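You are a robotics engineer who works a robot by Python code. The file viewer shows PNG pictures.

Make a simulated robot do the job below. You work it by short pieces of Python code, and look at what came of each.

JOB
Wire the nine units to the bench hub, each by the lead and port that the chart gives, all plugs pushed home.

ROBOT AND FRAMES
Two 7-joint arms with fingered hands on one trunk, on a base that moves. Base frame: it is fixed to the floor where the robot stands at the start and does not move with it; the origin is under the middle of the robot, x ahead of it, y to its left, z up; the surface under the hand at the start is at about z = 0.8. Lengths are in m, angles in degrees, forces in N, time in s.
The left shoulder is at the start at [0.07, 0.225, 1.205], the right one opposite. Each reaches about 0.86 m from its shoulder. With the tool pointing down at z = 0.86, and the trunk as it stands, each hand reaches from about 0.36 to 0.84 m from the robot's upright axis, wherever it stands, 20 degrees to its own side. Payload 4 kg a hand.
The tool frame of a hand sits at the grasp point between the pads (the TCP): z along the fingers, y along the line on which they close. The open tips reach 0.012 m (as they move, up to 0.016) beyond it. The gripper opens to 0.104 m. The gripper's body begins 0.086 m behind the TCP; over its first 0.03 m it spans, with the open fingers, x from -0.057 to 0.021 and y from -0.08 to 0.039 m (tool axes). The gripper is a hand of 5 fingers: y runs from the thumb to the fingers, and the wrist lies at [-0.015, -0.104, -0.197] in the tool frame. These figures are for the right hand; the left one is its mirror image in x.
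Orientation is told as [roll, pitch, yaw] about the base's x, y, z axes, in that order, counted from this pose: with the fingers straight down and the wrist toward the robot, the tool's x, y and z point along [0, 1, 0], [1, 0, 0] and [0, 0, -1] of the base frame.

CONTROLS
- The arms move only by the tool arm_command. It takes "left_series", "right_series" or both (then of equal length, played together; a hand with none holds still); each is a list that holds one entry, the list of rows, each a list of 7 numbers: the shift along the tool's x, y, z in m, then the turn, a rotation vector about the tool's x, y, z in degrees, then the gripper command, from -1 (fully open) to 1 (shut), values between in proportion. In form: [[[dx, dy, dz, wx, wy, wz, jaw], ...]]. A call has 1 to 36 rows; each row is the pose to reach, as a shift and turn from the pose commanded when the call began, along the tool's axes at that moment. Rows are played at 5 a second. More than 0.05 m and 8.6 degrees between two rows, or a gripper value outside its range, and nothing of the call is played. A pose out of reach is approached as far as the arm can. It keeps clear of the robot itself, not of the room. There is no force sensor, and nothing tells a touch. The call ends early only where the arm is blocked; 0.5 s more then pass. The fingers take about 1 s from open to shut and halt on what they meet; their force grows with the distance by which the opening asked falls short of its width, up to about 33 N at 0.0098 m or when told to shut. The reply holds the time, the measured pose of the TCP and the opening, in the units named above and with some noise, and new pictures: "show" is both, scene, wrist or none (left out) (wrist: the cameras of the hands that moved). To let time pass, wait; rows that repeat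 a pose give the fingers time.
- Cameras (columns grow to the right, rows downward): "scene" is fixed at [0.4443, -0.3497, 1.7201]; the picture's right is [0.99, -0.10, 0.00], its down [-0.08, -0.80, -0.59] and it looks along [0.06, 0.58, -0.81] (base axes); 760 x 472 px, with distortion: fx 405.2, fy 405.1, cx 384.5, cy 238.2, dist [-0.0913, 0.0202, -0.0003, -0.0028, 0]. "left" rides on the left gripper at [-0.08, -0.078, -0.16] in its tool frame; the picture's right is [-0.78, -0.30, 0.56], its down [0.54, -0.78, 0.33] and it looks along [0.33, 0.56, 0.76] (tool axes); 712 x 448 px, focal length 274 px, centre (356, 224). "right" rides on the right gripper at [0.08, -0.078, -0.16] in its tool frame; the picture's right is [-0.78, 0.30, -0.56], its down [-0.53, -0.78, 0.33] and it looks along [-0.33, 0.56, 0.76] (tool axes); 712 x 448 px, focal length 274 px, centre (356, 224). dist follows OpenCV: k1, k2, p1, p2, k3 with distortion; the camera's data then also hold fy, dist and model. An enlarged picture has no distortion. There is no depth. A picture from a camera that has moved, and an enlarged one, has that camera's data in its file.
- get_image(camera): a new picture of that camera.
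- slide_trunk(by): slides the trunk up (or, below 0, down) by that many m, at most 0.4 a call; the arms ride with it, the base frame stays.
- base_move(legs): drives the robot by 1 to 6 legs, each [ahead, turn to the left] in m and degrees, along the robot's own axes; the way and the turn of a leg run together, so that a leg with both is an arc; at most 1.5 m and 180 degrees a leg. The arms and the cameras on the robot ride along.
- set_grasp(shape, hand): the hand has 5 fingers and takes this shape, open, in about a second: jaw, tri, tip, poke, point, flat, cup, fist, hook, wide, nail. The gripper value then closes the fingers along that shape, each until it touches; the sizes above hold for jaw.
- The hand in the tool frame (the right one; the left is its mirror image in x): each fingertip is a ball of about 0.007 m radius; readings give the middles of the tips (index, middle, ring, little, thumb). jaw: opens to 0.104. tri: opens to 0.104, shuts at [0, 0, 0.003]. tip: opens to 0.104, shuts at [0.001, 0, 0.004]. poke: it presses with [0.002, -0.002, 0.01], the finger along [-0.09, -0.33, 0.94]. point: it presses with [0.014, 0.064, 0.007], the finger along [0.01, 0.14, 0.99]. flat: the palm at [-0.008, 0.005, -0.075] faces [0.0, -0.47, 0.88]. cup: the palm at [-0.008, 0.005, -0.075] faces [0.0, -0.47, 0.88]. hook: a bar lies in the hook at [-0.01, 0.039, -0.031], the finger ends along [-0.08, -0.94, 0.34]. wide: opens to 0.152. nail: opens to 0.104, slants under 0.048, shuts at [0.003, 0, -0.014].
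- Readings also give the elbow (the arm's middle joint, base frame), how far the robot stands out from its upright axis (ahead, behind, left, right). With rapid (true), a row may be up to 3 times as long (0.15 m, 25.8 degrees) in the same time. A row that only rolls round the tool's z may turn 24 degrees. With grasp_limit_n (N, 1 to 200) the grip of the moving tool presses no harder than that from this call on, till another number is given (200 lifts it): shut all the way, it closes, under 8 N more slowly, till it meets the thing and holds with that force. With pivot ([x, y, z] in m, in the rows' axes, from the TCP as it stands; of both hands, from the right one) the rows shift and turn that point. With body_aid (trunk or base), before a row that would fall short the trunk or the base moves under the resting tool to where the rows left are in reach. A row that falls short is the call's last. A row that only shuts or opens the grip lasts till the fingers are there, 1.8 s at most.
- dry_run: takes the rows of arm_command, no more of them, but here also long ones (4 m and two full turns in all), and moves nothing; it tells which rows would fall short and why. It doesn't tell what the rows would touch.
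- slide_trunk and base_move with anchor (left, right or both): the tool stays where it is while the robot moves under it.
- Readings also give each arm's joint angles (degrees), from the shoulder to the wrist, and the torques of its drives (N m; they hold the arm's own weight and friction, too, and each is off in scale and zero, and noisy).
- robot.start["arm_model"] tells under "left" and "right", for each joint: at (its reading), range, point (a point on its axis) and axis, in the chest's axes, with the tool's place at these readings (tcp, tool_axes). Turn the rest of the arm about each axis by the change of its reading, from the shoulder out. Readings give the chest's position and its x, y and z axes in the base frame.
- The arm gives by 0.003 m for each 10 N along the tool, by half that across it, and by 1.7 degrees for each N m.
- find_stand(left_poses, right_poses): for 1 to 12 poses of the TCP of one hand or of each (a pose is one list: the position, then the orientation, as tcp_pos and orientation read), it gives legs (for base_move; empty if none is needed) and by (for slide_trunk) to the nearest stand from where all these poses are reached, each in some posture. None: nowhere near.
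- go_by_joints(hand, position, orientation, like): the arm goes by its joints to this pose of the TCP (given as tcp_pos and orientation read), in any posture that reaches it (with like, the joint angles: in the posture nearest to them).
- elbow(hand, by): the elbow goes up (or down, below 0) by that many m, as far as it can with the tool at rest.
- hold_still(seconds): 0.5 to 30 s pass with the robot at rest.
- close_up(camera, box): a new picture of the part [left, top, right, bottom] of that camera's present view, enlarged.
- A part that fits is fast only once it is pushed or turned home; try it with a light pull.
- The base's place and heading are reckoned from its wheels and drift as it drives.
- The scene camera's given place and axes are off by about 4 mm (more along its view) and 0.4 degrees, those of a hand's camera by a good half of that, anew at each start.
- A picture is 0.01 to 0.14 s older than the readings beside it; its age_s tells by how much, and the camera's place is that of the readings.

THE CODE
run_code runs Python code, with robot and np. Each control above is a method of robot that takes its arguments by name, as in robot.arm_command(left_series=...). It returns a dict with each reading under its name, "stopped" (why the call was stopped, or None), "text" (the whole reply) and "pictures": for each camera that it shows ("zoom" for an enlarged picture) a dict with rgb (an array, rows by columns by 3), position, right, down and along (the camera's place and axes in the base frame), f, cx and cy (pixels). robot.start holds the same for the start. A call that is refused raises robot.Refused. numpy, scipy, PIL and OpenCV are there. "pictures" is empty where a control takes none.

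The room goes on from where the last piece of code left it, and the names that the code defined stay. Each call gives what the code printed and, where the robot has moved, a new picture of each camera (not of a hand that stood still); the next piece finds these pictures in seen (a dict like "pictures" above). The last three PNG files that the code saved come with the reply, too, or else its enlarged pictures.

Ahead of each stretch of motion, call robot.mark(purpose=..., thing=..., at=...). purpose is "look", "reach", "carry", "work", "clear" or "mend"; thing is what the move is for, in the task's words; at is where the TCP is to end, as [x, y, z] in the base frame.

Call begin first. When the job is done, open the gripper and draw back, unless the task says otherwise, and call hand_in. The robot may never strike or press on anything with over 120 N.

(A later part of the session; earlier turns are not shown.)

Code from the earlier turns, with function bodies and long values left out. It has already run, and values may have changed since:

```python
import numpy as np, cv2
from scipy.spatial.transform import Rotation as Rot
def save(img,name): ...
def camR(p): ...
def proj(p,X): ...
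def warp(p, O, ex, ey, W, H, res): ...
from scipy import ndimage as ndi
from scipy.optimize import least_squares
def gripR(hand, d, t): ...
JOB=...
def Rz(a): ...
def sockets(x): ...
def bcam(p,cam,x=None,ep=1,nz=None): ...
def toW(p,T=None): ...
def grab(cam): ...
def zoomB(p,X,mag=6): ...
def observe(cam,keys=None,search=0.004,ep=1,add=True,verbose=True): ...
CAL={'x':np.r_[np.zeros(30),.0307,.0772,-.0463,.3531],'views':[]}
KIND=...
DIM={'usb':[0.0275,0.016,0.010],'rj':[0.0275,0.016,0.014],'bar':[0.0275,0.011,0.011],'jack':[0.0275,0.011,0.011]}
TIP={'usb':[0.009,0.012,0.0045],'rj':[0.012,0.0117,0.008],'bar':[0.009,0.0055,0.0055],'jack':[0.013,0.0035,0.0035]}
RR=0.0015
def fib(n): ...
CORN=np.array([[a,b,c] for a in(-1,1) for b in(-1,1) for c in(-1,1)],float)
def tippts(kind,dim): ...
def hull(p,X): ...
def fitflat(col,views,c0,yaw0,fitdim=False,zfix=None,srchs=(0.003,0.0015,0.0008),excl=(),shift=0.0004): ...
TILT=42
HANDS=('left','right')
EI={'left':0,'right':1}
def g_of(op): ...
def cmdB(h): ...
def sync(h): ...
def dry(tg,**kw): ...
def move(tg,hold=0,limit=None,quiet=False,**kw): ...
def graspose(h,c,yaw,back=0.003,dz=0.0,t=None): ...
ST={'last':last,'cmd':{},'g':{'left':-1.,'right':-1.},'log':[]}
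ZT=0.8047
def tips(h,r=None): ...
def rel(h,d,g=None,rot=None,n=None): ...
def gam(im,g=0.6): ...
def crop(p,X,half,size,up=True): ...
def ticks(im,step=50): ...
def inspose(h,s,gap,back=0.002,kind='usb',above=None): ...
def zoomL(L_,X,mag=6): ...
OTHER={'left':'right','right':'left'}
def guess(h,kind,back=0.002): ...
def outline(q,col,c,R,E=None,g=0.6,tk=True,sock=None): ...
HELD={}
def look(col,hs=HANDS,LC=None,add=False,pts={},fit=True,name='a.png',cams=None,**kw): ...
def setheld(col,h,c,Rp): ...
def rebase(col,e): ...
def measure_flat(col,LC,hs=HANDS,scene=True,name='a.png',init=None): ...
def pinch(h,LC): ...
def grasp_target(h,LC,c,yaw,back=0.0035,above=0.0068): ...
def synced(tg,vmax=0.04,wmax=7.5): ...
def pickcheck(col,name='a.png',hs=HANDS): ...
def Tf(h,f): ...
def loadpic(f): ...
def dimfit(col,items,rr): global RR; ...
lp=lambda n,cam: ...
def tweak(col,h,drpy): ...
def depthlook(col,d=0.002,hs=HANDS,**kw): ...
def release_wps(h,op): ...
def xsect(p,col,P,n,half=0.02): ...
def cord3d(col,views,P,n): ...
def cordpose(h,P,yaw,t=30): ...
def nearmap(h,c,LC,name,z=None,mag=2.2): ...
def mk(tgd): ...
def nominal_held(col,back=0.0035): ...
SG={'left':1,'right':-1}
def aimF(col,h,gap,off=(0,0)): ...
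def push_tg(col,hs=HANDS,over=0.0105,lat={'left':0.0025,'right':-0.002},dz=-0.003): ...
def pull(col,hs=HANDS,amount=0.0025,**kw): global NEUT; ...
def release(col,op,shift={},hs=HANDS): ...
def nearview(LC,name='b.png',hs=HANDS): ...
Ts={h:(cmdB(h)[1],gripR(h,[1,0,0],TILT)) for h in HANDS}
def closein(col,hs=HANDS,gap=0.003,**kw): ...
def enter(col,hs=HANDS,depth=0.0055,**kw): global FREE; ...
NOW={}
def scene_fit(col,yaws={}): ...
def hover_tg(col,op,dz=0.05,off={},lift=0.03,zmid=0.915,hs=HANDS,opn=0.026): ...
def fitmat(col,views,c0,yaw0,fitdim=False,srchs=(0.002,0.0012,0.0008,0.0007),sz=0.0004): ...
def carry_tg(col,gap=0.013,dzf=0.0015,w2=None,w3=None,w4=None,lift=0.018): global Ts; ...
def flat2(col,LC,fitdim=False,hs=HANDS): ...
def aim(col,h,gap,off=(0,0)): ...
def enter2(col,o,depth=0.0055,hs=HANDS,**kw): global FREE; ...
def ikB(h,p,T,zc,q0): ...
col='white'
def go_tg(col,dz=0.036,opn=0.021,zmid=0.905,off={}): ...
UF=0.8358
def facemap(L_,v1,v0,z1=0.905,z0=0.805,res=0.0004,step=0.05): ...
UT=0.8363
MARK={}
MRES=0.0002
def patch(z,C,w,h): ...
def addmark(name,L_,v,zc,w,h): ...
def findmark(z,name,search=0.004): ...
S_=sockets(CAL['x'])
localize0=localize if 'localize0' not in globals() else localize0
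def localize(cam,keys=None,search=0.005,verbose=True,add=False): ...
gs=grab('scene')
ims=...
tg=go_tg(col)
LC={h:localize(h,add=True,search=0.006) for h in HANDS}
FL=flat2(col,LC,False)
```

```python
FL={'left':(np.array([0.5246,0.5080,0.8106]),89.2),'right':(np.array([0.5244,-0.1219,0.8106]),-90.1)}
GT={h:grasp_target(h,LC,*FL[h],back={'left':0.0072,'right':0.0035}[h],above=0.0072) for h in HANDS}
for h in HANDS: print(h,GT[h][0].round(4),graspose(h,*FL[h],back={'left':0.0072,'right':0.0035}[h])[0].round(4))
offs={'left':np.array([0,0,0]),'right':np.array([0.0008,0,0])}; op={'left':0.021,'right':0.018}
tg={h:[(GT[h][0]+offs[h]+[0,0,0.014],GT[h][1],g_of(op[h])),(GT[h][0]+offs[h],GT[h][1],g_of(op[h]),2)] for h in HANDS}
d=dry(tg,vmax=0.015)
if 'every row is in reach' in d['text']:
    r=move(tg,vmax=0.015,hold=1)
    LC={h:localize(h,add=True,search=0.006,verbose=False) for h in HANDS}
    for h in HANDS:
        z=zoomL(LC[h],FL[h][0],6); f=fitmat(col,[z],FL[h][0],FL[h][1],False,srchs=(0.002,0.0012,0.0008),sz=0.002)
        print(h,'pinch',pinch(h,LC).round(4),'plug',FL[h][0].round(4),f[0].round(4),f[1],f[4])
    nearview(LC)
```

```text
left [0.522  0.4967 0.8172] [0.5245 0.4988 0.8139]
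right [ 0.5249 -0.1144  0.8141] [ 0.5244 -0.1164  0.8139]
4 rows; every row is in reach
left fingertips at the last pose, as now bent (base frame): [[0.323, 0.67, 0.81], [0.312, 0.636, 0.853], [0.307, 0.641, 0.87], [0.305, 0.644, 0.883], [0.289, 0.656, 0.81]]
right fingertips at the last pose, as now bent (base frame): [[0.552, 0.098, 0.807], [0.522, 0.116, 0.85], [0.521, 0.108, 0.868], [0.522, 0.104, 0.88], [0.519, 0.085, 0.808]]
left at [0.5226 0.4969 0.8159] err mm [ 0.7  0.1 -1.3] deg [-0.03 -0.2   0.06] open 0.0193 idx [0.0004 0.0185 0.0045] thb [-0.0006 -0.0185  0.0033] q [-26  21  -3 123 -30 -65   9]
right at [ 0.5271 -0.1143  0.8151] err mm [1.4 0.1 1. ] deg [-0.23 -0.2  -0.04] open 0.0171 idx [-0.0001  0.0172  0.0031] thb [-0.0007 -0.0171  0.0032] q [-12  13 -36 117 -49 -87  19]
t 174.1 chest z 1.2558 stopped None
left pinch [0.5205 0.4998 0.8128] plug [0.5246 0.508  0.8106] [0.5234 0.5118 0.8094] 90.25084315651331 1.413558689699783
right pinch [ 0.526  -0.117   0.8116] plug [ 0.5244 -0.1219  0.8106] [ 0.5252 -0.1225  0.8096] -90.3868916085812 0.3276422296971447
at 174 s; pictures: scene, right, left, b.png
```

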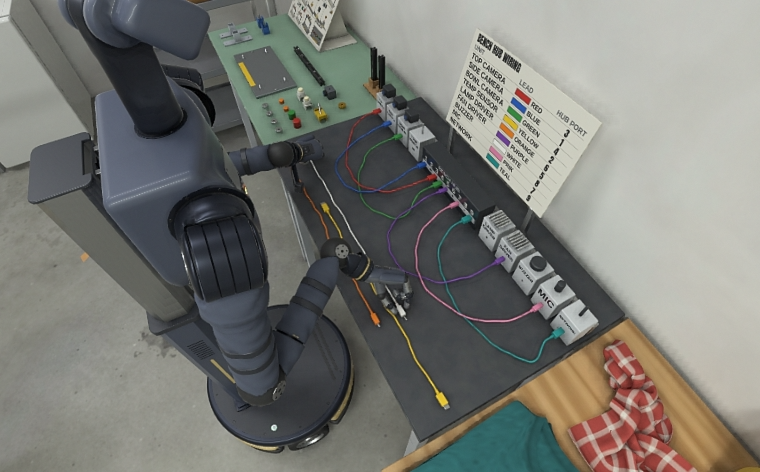

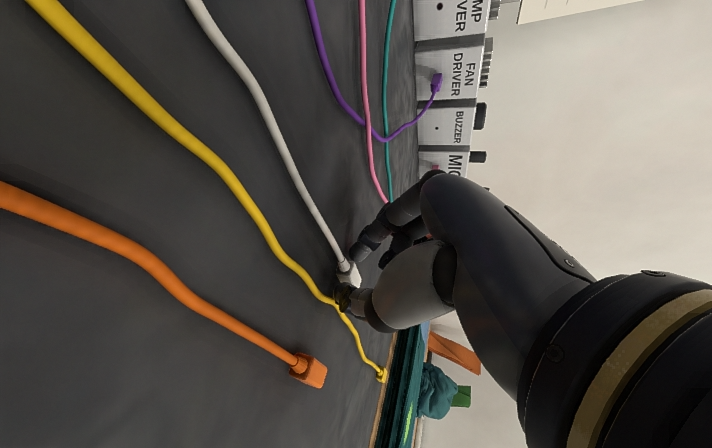

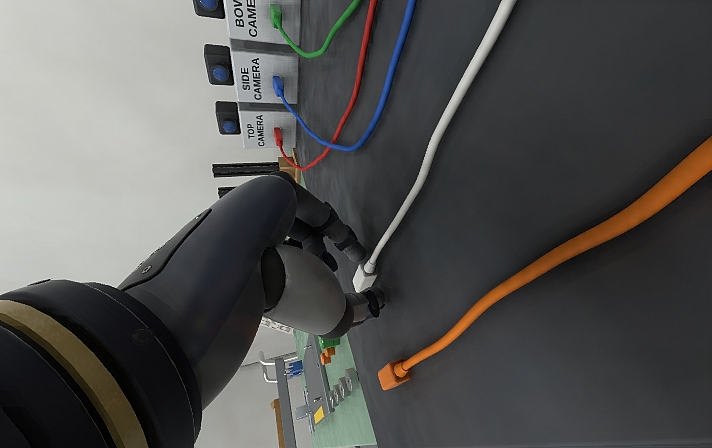

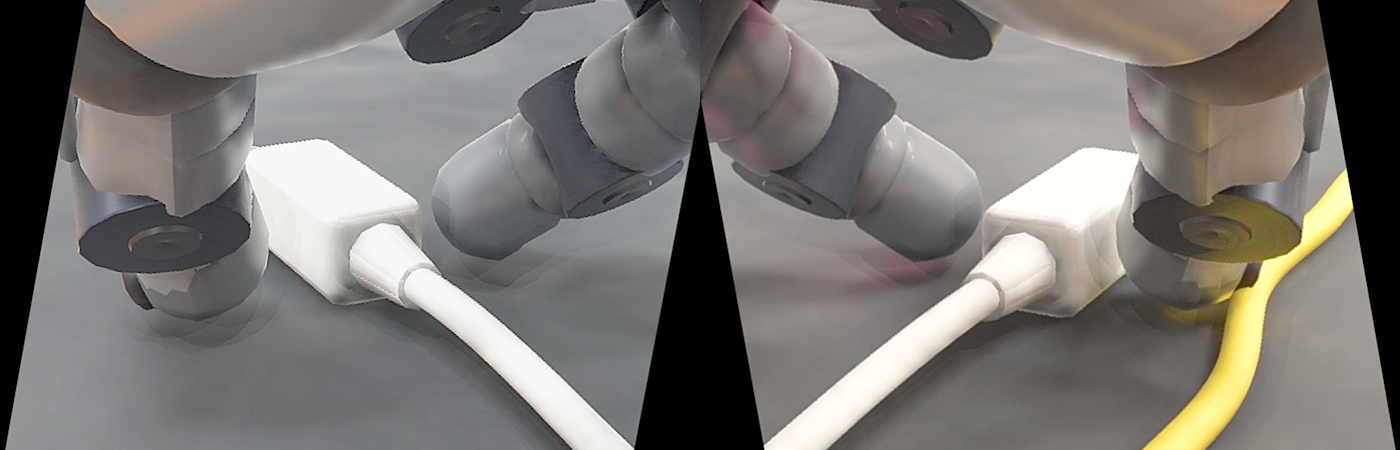

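```python
d={'left':[0.0024,0.0017,-0.0014],'right':[-0.001,-0.0007,0.0]}
r=move({h:[rel(h,d[h],g_of(0.0155),n=1),rel(h,d[h],1.,n=1)] for h in HANDS},hold=2,limit=19,ease=False)
pickcheck(col)
```

```text
left at [0.5249 0.4979 0.815 ] err mm [ 0.5 -0.5 -0.8] deg [-0.03 -0.3   0.06] open 0.0114 idx [-0.0021  0.01    0.0031] thb [-0.0005 -0.0121  0.0026] q [-26  21  -3 122 -30 -65   8]
right at [ 0.5253 -0.1143  0.8167] err mm [0.6 0.8 2.6] deg [-0.13 -0.4   0.06] open 0.0028 idx [0.0012 0.0098 0.0047] thb [-0.0002 -0.0118  0.0023] q [-12  13 -36 117 -49 -87  20]
t 176.0 chest z 1.254 stopped None
at 176 s; pictures: scene, right, left, a.png
```

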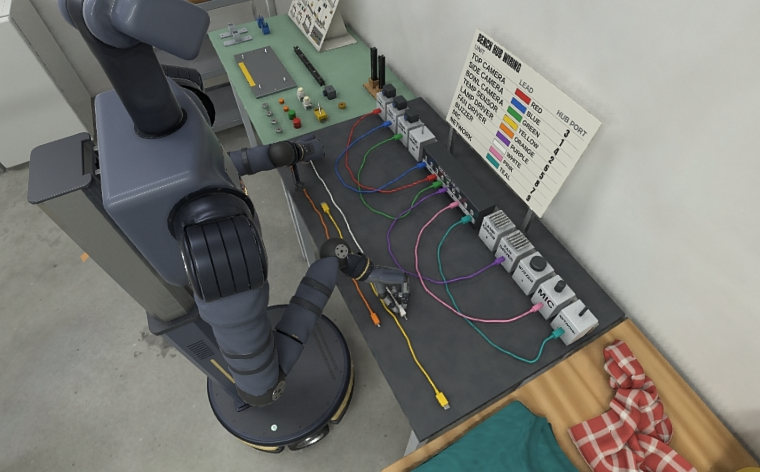

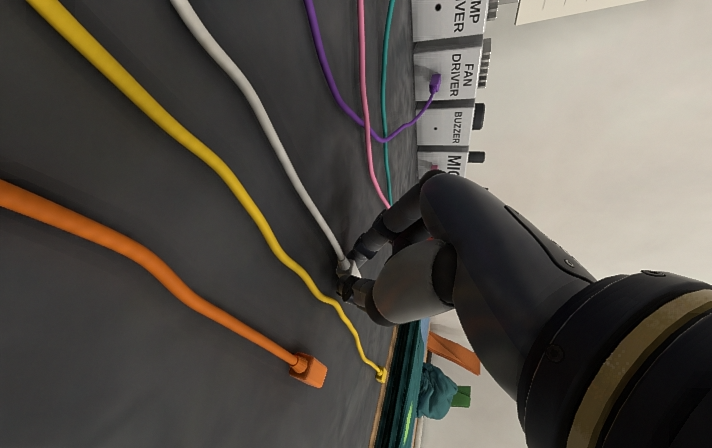

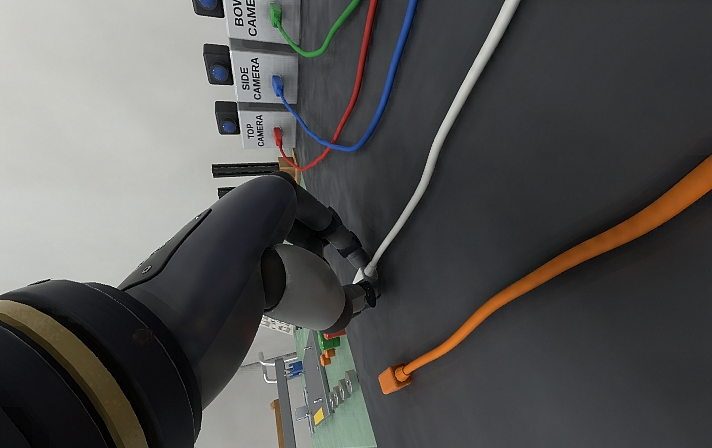

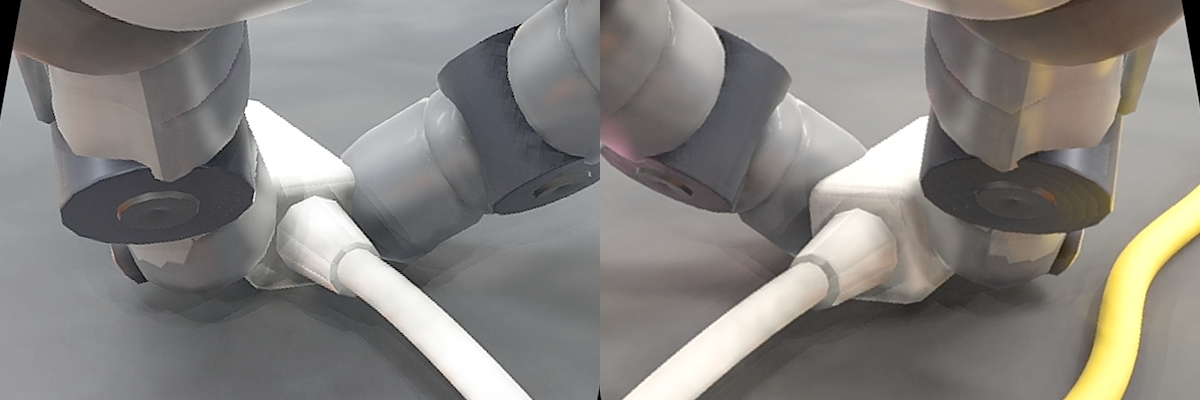

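```python
LC={h:localize(h,search=0.006,verbose=False) for h in HANDS}
h='left'; c=pinch(h,LC); q=crop(zoomL(LC[h],c,6),c,0.022,(700,600)); ims=[]
for back in(0.008,0.0105):
    cc=c+[0,back,0]; cc[2]=ZT+0.0059; ims.append(outline(q,col,cc,Rz(89.2),g=0.9))
print(c,tips(h)[[0,4]])
save(np.hstack(ims),'a.png')
```

```text
[0.5247 0.5022 0.811 ] [[0.5349 0.4983 0.8113]
 [0.5128 0.4994 0.8127]]
at 176 s; pictures: a.png
```

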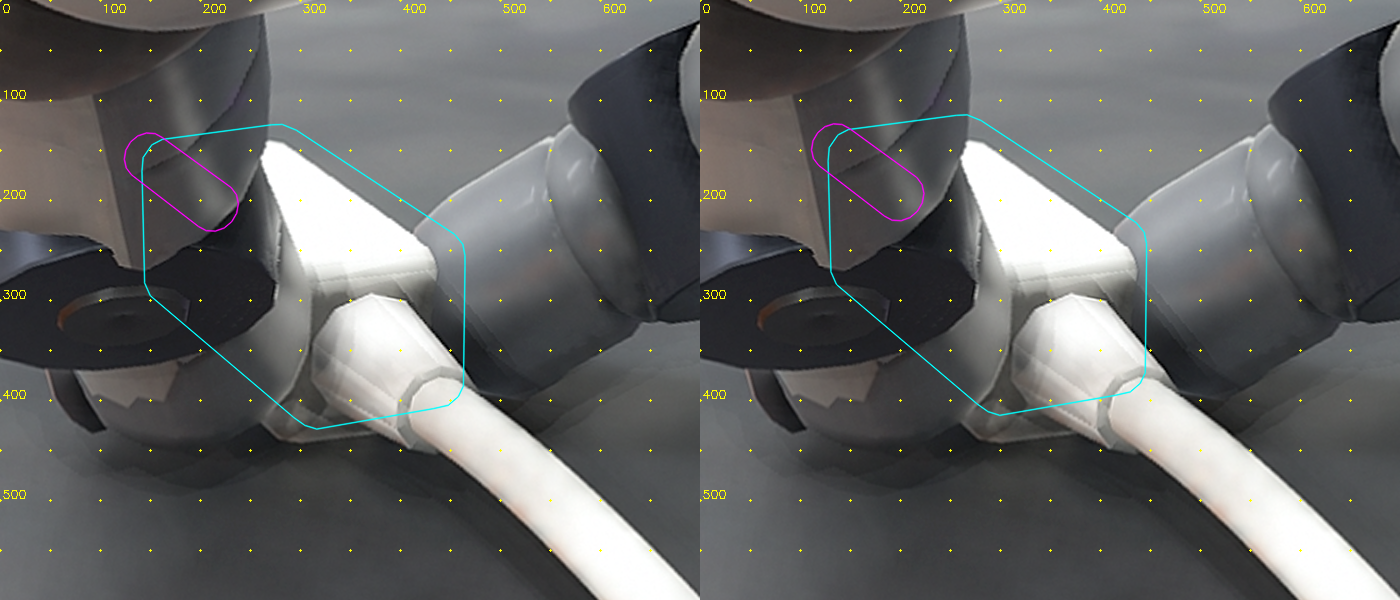

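```python
ROLL={'left':-3.,'right':0.}; BACK={'left':0.0105,'right':0.0045}
def handR(h): return Rot.from_euler('x',ROLL[h],degrees=True).as_matrix()@gripR(h,[1,0,0],TILT)
def aim(col,h,gap,off=(0,0)):
    ct,Rt=HELD[col,h]; k=KIND[col]; T=Rt.T.copy()
    if k in('bar','jack'):
        Tn=handR(h); a=Tn@Rt[:,0]; ax=np.cross(a,[1,0,0]); n=np.linalg.norm(ax)
        T=(Rot.from_rotvec(ax/n*np.arcsin(n)).as_matrix() if n>1e-9 else np.eye(3))@Tn
    c=sockets(CAL['x'])[JOB[col][EI[h]]]+np.array([-(gap+TIP[k][0]+DIM[k][0]/2),off[0],off[1]])
    return c-T@ct,T
def carry_tg(col,gap=0.013,dzf=0.002,w2=None,w3=None,w4=None,lift=0.018):
    global Ts
    kind=KIND[col]; Ts={h:(cmdB(h)[1],handR(h)) for h in HANDS}; tg={}
    for h in HANDS:
        p0=cmdB(h)[0]; pf,_=inspose(h,JOB[col][EI[h]],gap,back=BACK[h],kind=kind); pf=pf+[0,0,dzf]
        sg=1 if h=='left' else -1
        a=p0+[0.001,-sg*0.002,lift]
        b=np.array([p0[0]+0.45*(pf[0]-p0[0]),p0[1]+0.15*(pf[1]-p0[1])-sg*0.005,0.895]) if w2 is None else np.array(w2[h])
        c=np.array([pf[0]-0.03,p0[1]+0.80*(pf[1]-p0[1]),0.89]) if w3 is None else np.array(w3[h])
        e=pf+[-0.006,0,0.024] if w4 is None else pf+np.array(w4[h])
        tg[h]=[(a,Tf(h,0),None,1.5),(b,Tf(h,0.28),None),(c,Tf(h,0.82),None),(e,Tf(h,1),None),(pf,Ts[h][1],None,2)]
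    return synced(tg,0.036,7)
def nominal_held(col):
    for h in HANDS: HELD[col,h]=(lambda c,R,p,T:((c-p+[0,0,-0.002])@T,T.T@R))(*guess(h,KIND[col],BACK[h]),*cmdB(h))
tg=carry_tg(col)
for h in HANDS: print(h,[w[0].round(3) for w in tg[h]])
d=dry(tg,vmax=0.036,wmax=7,hold=2)
if 'every row is in reach' in d['text']:
    robot.mark(purpose='carry',thing='white lead to hub port 8 and the buzzer',at=list(toW(tg['right'][-1][0])))
    r=move(tg,vmax=0.036,wmax=7,hold=2)
    nominal_held(col); LC=look(col,add=True,fit=False)
```

```text
left [array([0.525, 0.496, 0.834]), array([0.64 , 0.428, 0.895]), array([0.752, 0.149, 0.89 ]), array([0.776, 0.061, 0.865]), array([0.782, 0.061, 0.841])]
right [array([ 0.526, -0.113,  0.832]), array([ 0.643, -0.124,  0.895]), array([ 0.758, -0.187,  0.89 ]), array([ 0.782, -0.205,  0.865]), array([ 0.788, -0.205,  0.841])]
23 rows; every row is in reach
left fingertips at the last pose, as now bent (base frame): [[0.713, 0.342, 0.834], [0.676, 0.343, 0.886], [0.683, 0.351, 0.901], [0.688, 0.353, 0.913], [0.706, 0.363, 0.835]]
right fingertips at the last pose, as now bent (base frame): [[0.811, 0.116, 0.833], [0.784, 0.09, 0.885], [0.791, 0.091, 0.901], [0.796, 0.092, 0.914], [0.818, 0.096, 0.835]]
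left at [0.7842 0.0606 0.8403] err mm [ 1.9 -0.6 -1.1] deg [-0.03  0.   -0.14] open 0.0106 idx [-0.0019  0.0097  0.0041] thb [-0.0014 -0.0125  0.0015] q [ 37  13 -54  75  42 -34 -61]
right at [ 0.7897 -0.2045  0.8407] err mm [ 1.4  0.2 -0.7] deg [ 0.27 -0.1  -0.44] open 0.0021 idx [0.0012 0.0098 0.0047] thb [ 0.0024 -0.0116  0.0028] q [  33   45  -41   70  102  -43 -119]
t 181.3 chest z 1.2546 stopped None
left h6(-0.4,-0.4) buz(-1.9,-0.5) 
   marks d6(-0.4,-0.3) d7(-0.6,-0.3) fan00(-1.9,-0.3) fan01(-2.0,-0.3) fan10(-1.9,-0.3) fan11(-2.0,-0.3) buz00(-2.2,-0.3) buz01(-2.3,-0.3) 
   corr mm [-0.2  0.9  0.6] deg [-0.02 -0.01 -0.03] rms 0.32 max 1.02
right lamp(-0.3,0.7) 
   marks d6(-1.1,0.7) d7(-0.9,0.6) d8(-0.7,0.6) d9(-0.5,0.6) lamp10(-0.5,0.6) 
   corr mm [-0.4  0.  -0.1] deg [ 0.06 -0.03  0.  ] rms 0.25 max 0.39
at 181 s; pictures: scene, right, left, a.png
```

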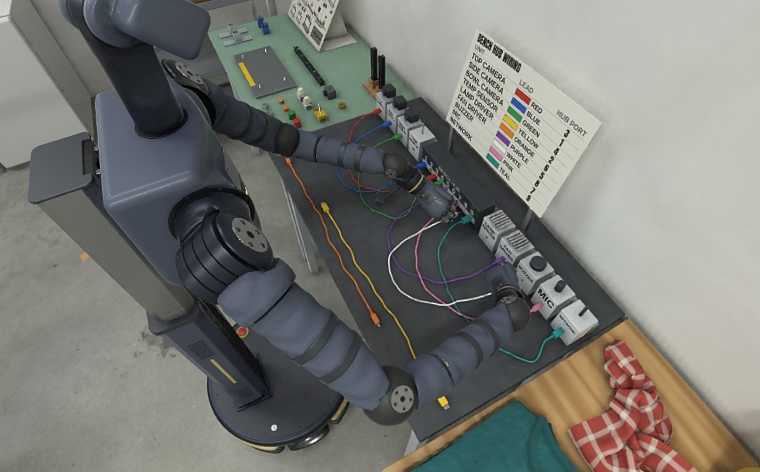

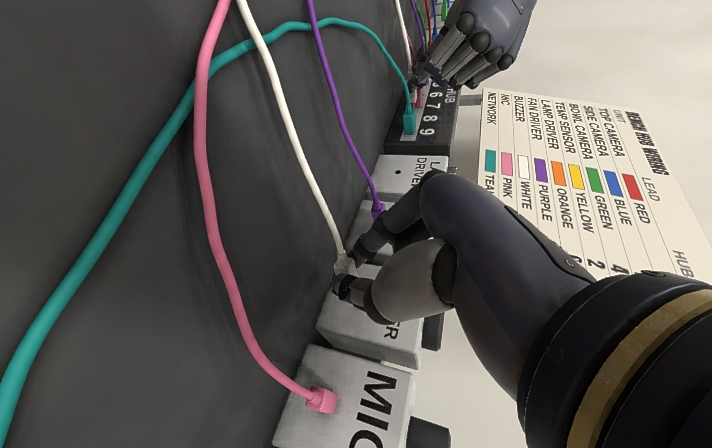

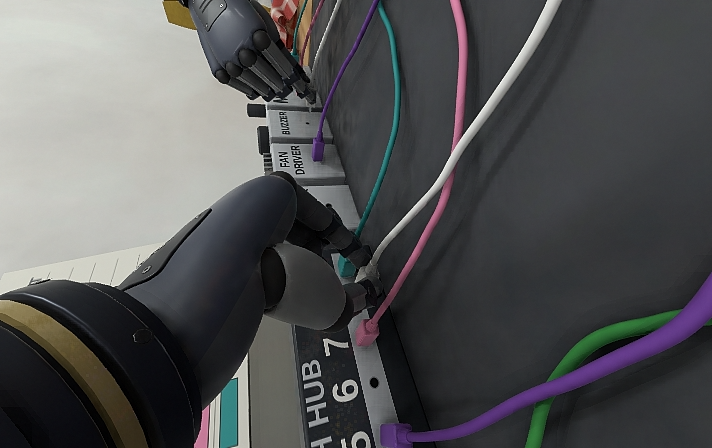

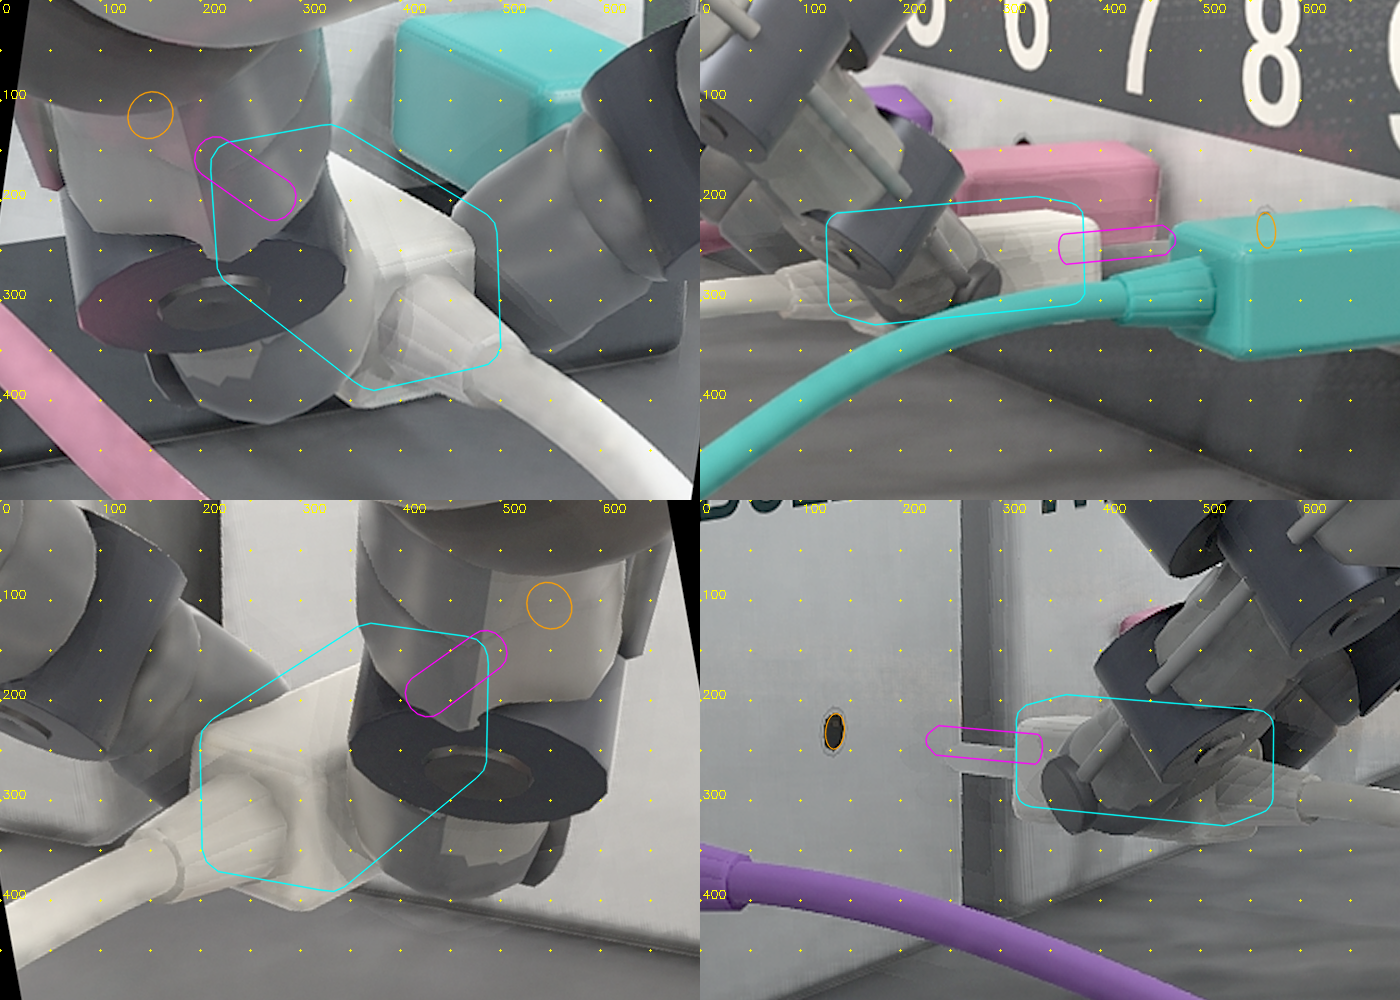

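```python
def nudge(col,h,d):
    ct,Rt=HELD[col,h]; p,T=cmdB(h); HELD[col,h]=(ct+np.array(d)@T,Rt)
nudge(col,'left',[0.0012,0.0012,-0.0016]); nudge(col,'right',[0.0,0.0003,-0.0019])
LC=look(col,LC=LC,srchs=(0.0012,0.0009,0.0007,0.0006))
```

```text
edges [40, 32] inl 61 med 0.69
left h8 tip-socket mm [-10.8  -0.1  -1.9] roll,pitch,yaw [ 0.6 -0.1 -1. ] | vs nominal [10.7  0.6 -4. ]
   edges [41, 43] inl 52 med 1.62
right buz tip-socket mm [-13.2   1.8  -2.9] roll,pitch,yaw [-0.9  1.9  1.7] | vs nominal [ 2.3  1.  -4. ]
at 181 s; pictures: a.png
```

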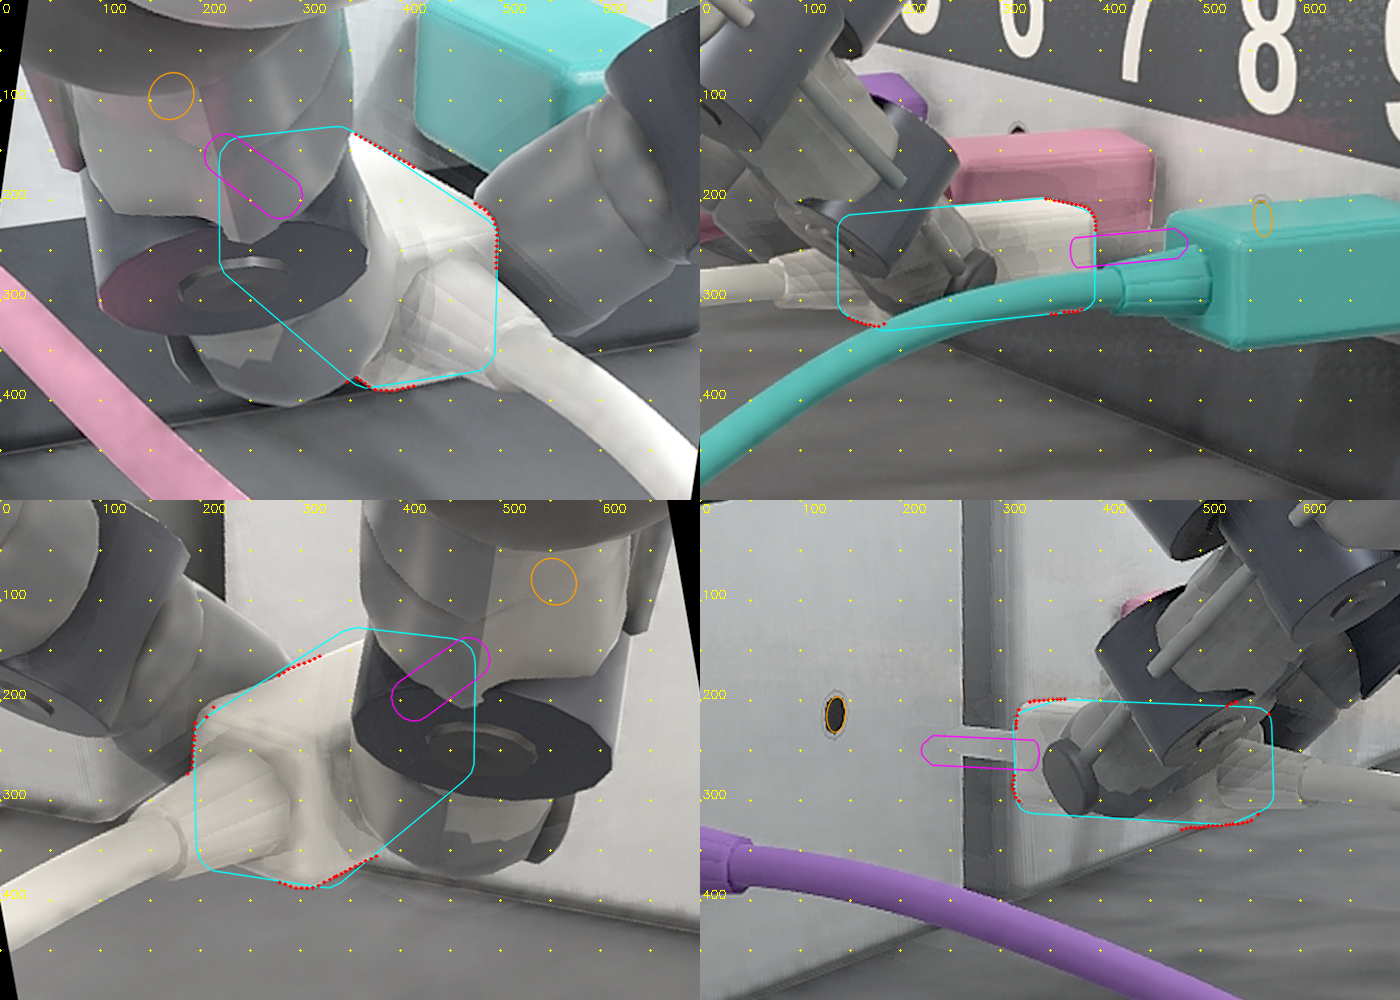

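```python
def enh(rgb,clip=4.0):
    lab=cv2.cvtColor(np.ascontiguousarray(rgb),cv2.COLOR_RGB2LAB); lab[...,0]=cv2.createCLAHE(clip,(6,5)).apply(lab[...,0])
    ab=(lab[...,1:].astype(np.float32)-128); ab=cv2.GaussianBlur(ab,(0,0),1.5)*2.0; lab[...,1:]=np.clip(ab+128,0,255).astype(np.uint8); return cv2.cvtColor(lab,cv2.COLOR_LAB2RGB)
def bigviews(col,h,LC,show=True):
    p,T=cmdB(h); c=p+T@HELD[col,h][0]
    V=[crop(zoomL(LC[h],c,6),c+[-0.006,0,0],0.021,(1000,720)),crop(zoomL(LC[OTHER[h]],c+[0.003,0,0],6),c+[0.003,0,0],0.036,(1400,620))]
    if show:
        for i,q in enumerate(V): save(ticks(enh(q['rgb'])),'big%d.png'%i)
    return V
BV={'right':bigviews(col,'right',LC)}
```

```text
at 181 s; pictures: big0.png, big1.png
```

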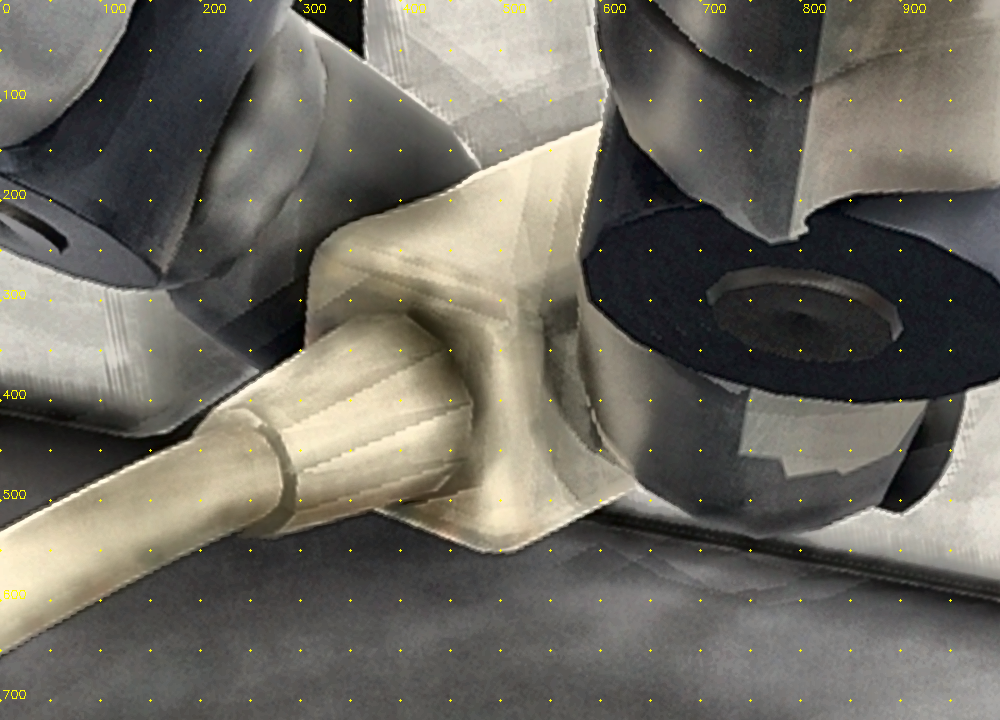

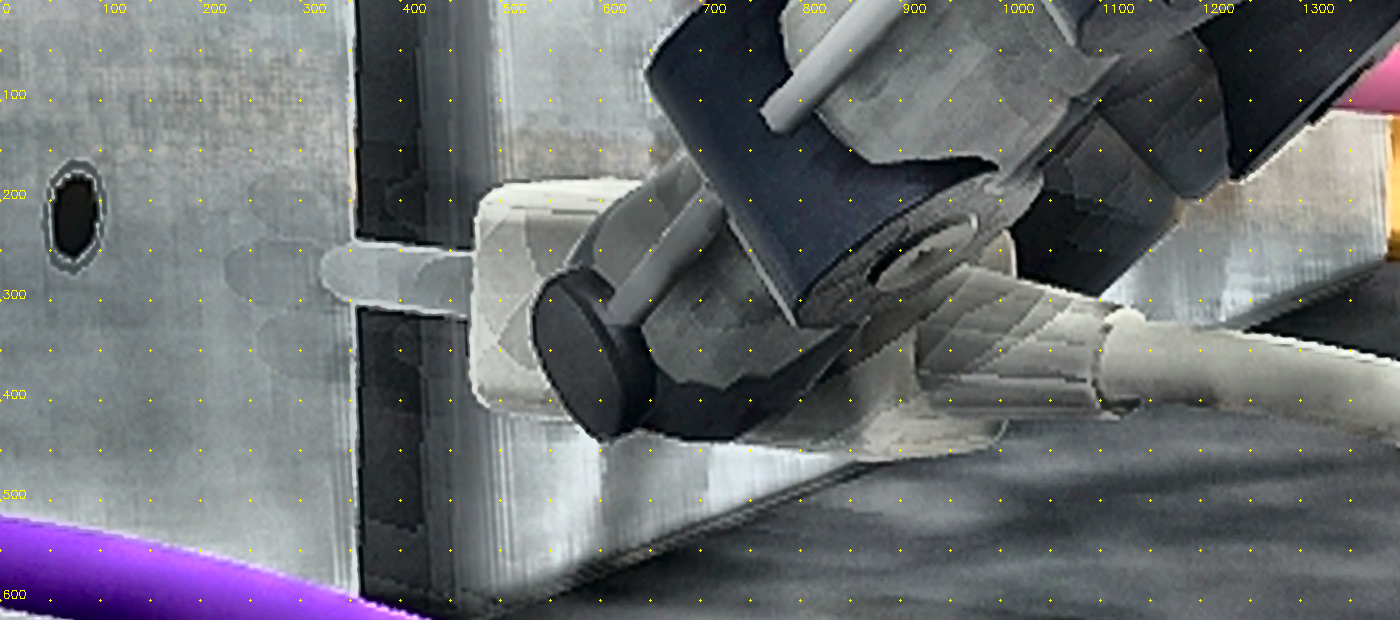

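```python
def sdist(poly,P):
    a=poly; b=np.roll(poly,-1,0); n=np.c_[(b-a)[:,1],-(b-a)[:,0]]; n/=np.linalg.norm(n,axis=1)[:,None]+1e-12; n*=np.sign(((a-poly.mean(0))*n).sum(1))[:,None]
    return ((P[:,None]-a[None])*n[None]).sum(2).max(1)
SPHF=fib(400)
def bodyhull(q,c,R,dim): return hull(q,c+((CORN*(np.array(dim)/2-RR))[:,None]+SPHF*RR).reshape(-1,3)@R.T)
def pinpts(kind):
    l,w,_=TIP[kind]; x0=DIM[kind][0]/2; a=np.linspace(0,2*np.pi,32,endpoint=False)
    if kind=='jack': return np.vstack([np.c_[0*a+x0-0.003,np.cos(a)*w/2,np.sin(a)*w/2],SPHF*w/2+[x0+l-w/2,0,0]])
    return tippts(kind,DIM[kind])
def manfit(col,h,V,body,pin=((),()),name='a.png',prot=10.,set_=True):
    k=KIND[col]; dim=DIM[k]; p,T=cmdB(h); c0,R0_=p+T@HELD[col,h][0],T@HELD[col,h][1]
    pose=lambda x:(c0+x[:3],Rot.from_rotvec(x[3:]).as_matrix()@R0_)
    def res(x):
        c,R=pose(x); r=[]
        for q,B_,P_ in zip(V,body,pin):
            sc=q['f']/((c-q['position'])@camR(q)[2])
            if len(B_): r.append(sdist(bodyhull(q,c,R,dim),np.array(B_,float))/sc/0.00012)
            if len(P_): r.append(sdist(hull(q,c+pinpts(k)@R.T),np.array(P_,float))/sc/0.00012)
        return np.r_[np.concatenate(r),x[:3]/0.004,x[3:]/np.radians(prot)]
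    sol=least_squares(res,np.zeros(6),x_scale=np.r_[[1e-3]*3,[.02]*3],diff_step=None,loss='soft_l1',jac=lambda x:np.array([(res(x+e)-res(x-e))/(2*e.max()) for e in np.diag([5e-5]*3+[3e-3]*3)]).T)
    c,R=pose(sol.x); print('res',(sol.fun[:-6]*0.12).round(2)); sd=np.sqrt(np.diag(np.linalg.inv(sol.jac.T@sol.jac))); print('sd',(sd[:3]*1e3).round(2),np.degrees(sd[3:]).round(1))
    if set_: setheld(col,h,c,R)
    ims=[cv2.resize(outline(q,col,c,R,np.array(list(B_)+list(P_),float).reshape(-1,2),tk=False,sock=JOB[col][EI[h]]),None,fx=400/q['rgb'].shape[0],fy=400/q['rgb'].shape[0],interpolation=cv2.INTER_AREA) for q,B_,P_ in zip(V,body,pin)]
    save(np.hstack(ims),name); return c,R
manfit(col,'right',BV['right'],[[(590,126),(530,149),(470,175),(400,206),(345,226),(318,248),(309,280),(307,330),(400,518),(450,540),(490,552),(525,546),(575,520),(625,492)],
 [(620,179),(560,180),(510,184),(482,197),(474,230),(471,300),(471,370),(480,403),(510,415),(560,421),(740,441),(800,450),(870,460),(930,456),(980,450),(1003,430),(1016,270)]],
 [[],[(360,239),(420,245),(465,249),(360,307),(420,314),(465,320),(320,272)]])
BV['left']=bigviews(col,'left',LC)
```

```text
res [ 0.18  0.23  0.16  0.05  0.14 -0.05 -0.1  -0.14 -0.17 -0.03 -0.09  0.04  0.03 -0.07  0.    0.07  0.08  0.05 -0.06  0.   -0.09  0.06  0.13  0.12  0.02  0.1
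  0.17  0.25  0.29  0.02  0.07  0.03  0.05  0.09  0.08  0.09  0.14 -0.16]
sd [0.09 0.09 0.05] [0.9 0.2 0.6]
right buz tip-socket mm [-12.4  -5.   -2.7] roll,pitch,yaw [  4.    1.  -10.3] | vs nominal [ 3.5  0.  -4.2]
at 181 s; pictures: a.png, big0.png, big1.png
```

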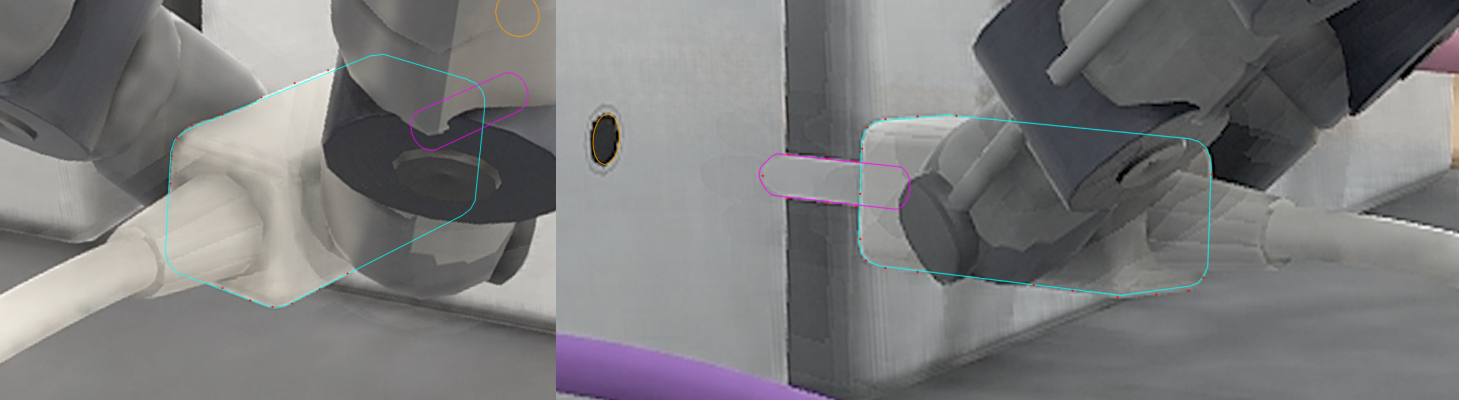

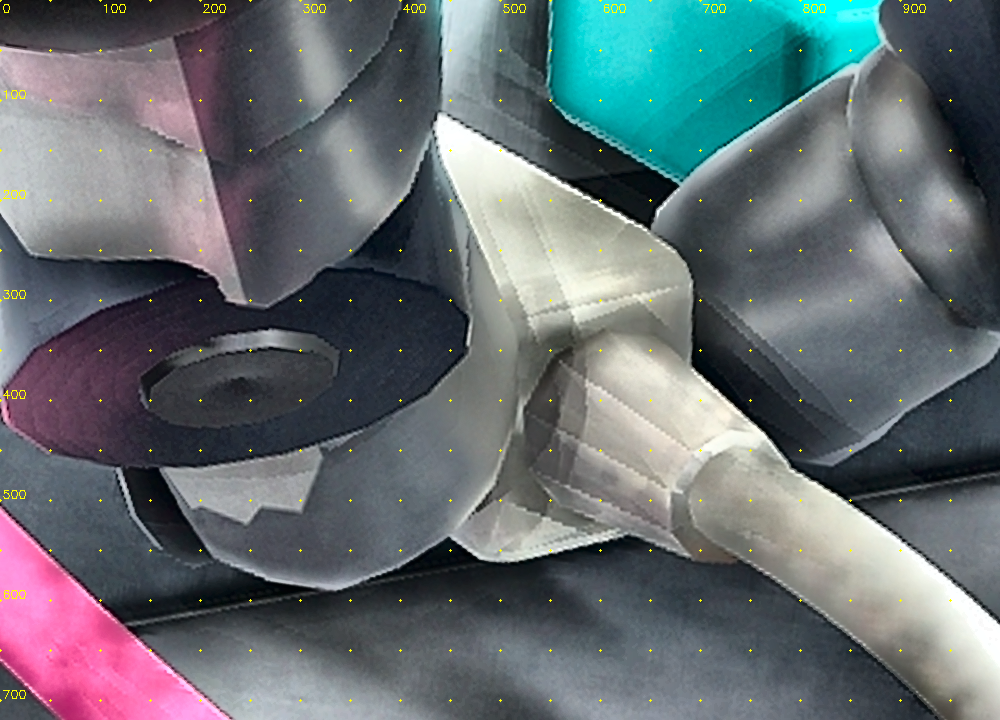

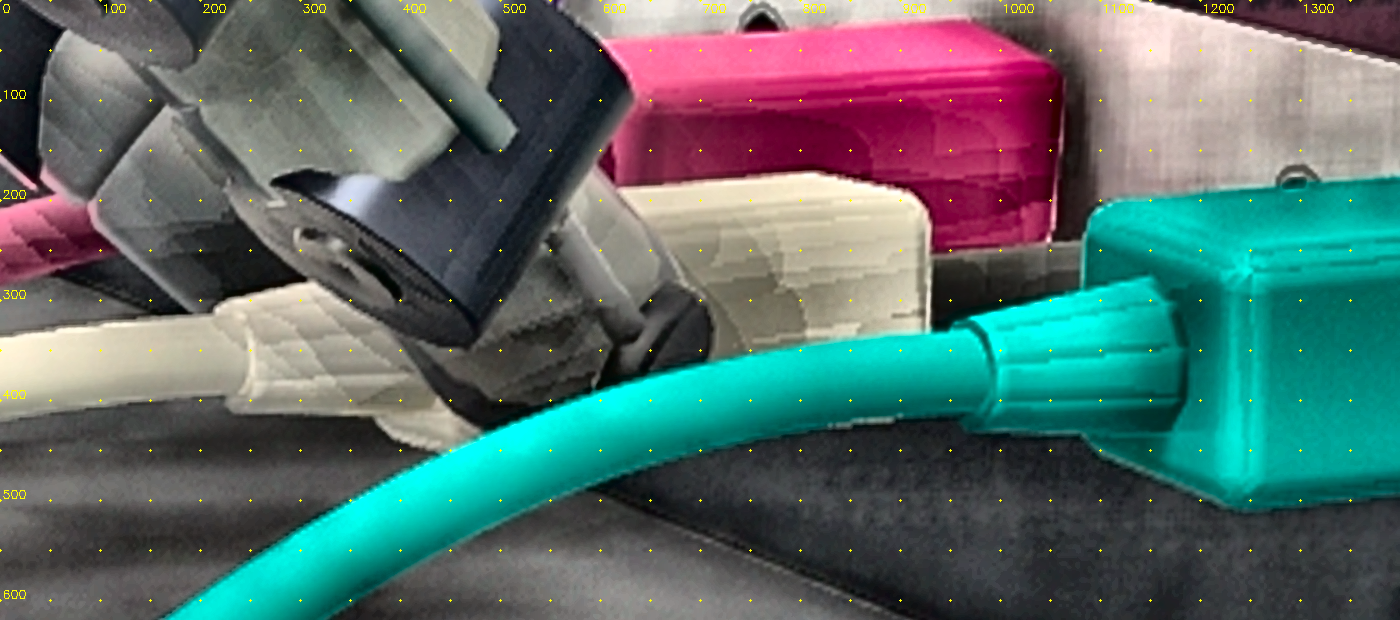

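```python
manfit(col,'left',BV['left'],[[(445,115),(500,146),(560,181),(620,213),(660,237),(684,258),(692,290),(692,345),(455,541),(480,557),(505,562),(560,552),(620,538)],
 [(630,187),(720,179),(800,172),(850,179),(895,188),(922,202),(931,240),(931,320),(860,425),(385,430),(420,447),(440,452)]],[[],[(940,253),(1000,248),(1075,242)]])
print(ST['last']['right_fingertips'],ST['last']['left_fingertips'])
```

```text
res [-0.07  0.01  0.05  0.2   0.21 -0.   -0.34 -0.38 -0.2   0.02  0.37  0.43  0.38  0.1   0.12  0.13  0.    0.07  0.05  0.02 -0.03  0.2  -0.09  0.1   0.02 -0.01
 -0.03 -0.07]
sd [0.1  0.1  0.05] [1.1 0.2 0.6]
left h8 tip-socket mm [-10.7   0.5  -1.9] roll,pitch,yaw [-1.9 -0.   0.5] | vs nominal [10.8  0.4 -3.9]
[[0.0012, 0.0098, 0.0047], [-0.0077, -0.0021, -0.0597], [-0.0249, -0.0046, -0.0667], [-0.0366, -0.006, -0.071], [0.0024, -0.0116, 0.0028]] [[-0.0019, 0.0097, 0.0041], [0.0078, -0.0016, -0.0588], [0.0261, -0.0038, -0.0653], [0.0372, -0.0048, -0.0696], [-0.0014, -0.0125, 0.0015]]
at 181 s; pictures: a.png
```

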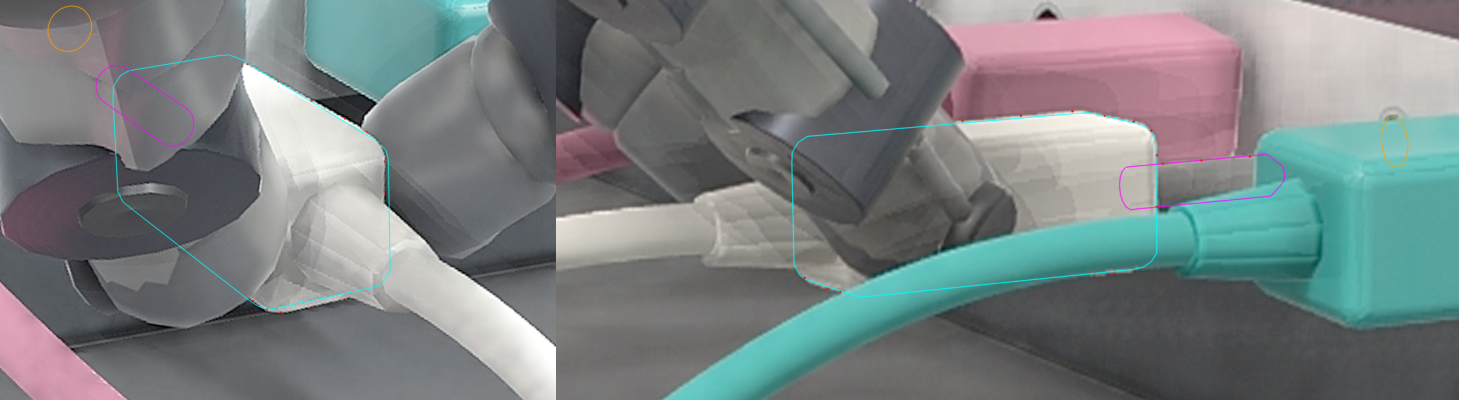

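```python
d=dry({h:[(*aim(col,h,0.003),None),(*aim(col,h,-0.014-0.013,(SG[h]*0.003,-0.003)),None)] for h in HANDS},vmax=0.01)
if 'every row is in reach' in d['text']:
    robot.mark(purpose='work',thing='white plugs into their sockets',at=list(toW(aim(col,'right',-0.014)[0])))
    r=move({h:[(*aim(col,h,0.0035),None)] for h in HANDS},vmax=0.005,wmax=3.5,hold=2)
    LC=look(col,add=True,fit=False)
```

```text
5 rows; every row is in reach
left fingertips at the last pose, as now bent (base frame): [[0.748, 0.359, 0.832], [0.71, 0.36, 0.885], [0.717, 0.366, 0.902], [0.722, 0.369, 0.912], [0.739, 0.379, 0.832]]
right fingertips at the last pose, as now bent (base frame): [[0.847, 0.126, 0.832], [0.822, 0.096, 0.885], [0.83, 0.098, 0.902], [0.835, 0.1, 0.914], [0.856, 0.107, 0.832]]
left at [0.7893 0.0604 0.8434] err mm [-0.2 -0.7  0.1] deg [ 0.17 -0.21 -0.2 ] open 0.0106 idx [-0.0019  0.0097  0.0041] thb [-0.0014 -0.0125  0.0015] q [ 38  13 -54  74  45 -34 -63]
right at [ 0.7978 -0.2061  0.8443] err mm [1.  0.  0.9] deg [-0.16  0.08  0.08] open 0.0022 idx [0.0012 0.0098 0.0047] thb [ 0.0008 -0.0111  0.0033] q [  38   41  -39   59  107  -56 -135]
t 182.6 chest z 1.2546 stopped None
left h6(-0.0,1.4) lamp(0.1,0.9) buz(-0.0,0.5) 
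   marks d6(-0.1,1.4) d7(-0.1,1.4) fan00(-0.4,0.7) fan01(-0.4,0.8) fan10(-0.3,0.8) fan11(-0.4,0.7) buz00(-0.4,0.6) buz01(-0.4,0.5) 
   corr mm [0.8 0.1 0.3] deg [ 0.04  0.04 -0.21] rms 0.26 max 0.55
right lamp(0.1,0.3) 
   marks d6(0.7,0.3) d7(0.6,0.3) d8(0.6,0.3) d9(0.6,0.3) 
   corr mm [-0.  -0.1  0.2] deg [-0.04 -0.04  0.02] rms 0.21 max 0.53
at 183 s; pictures: scene, right, left, a.png
```

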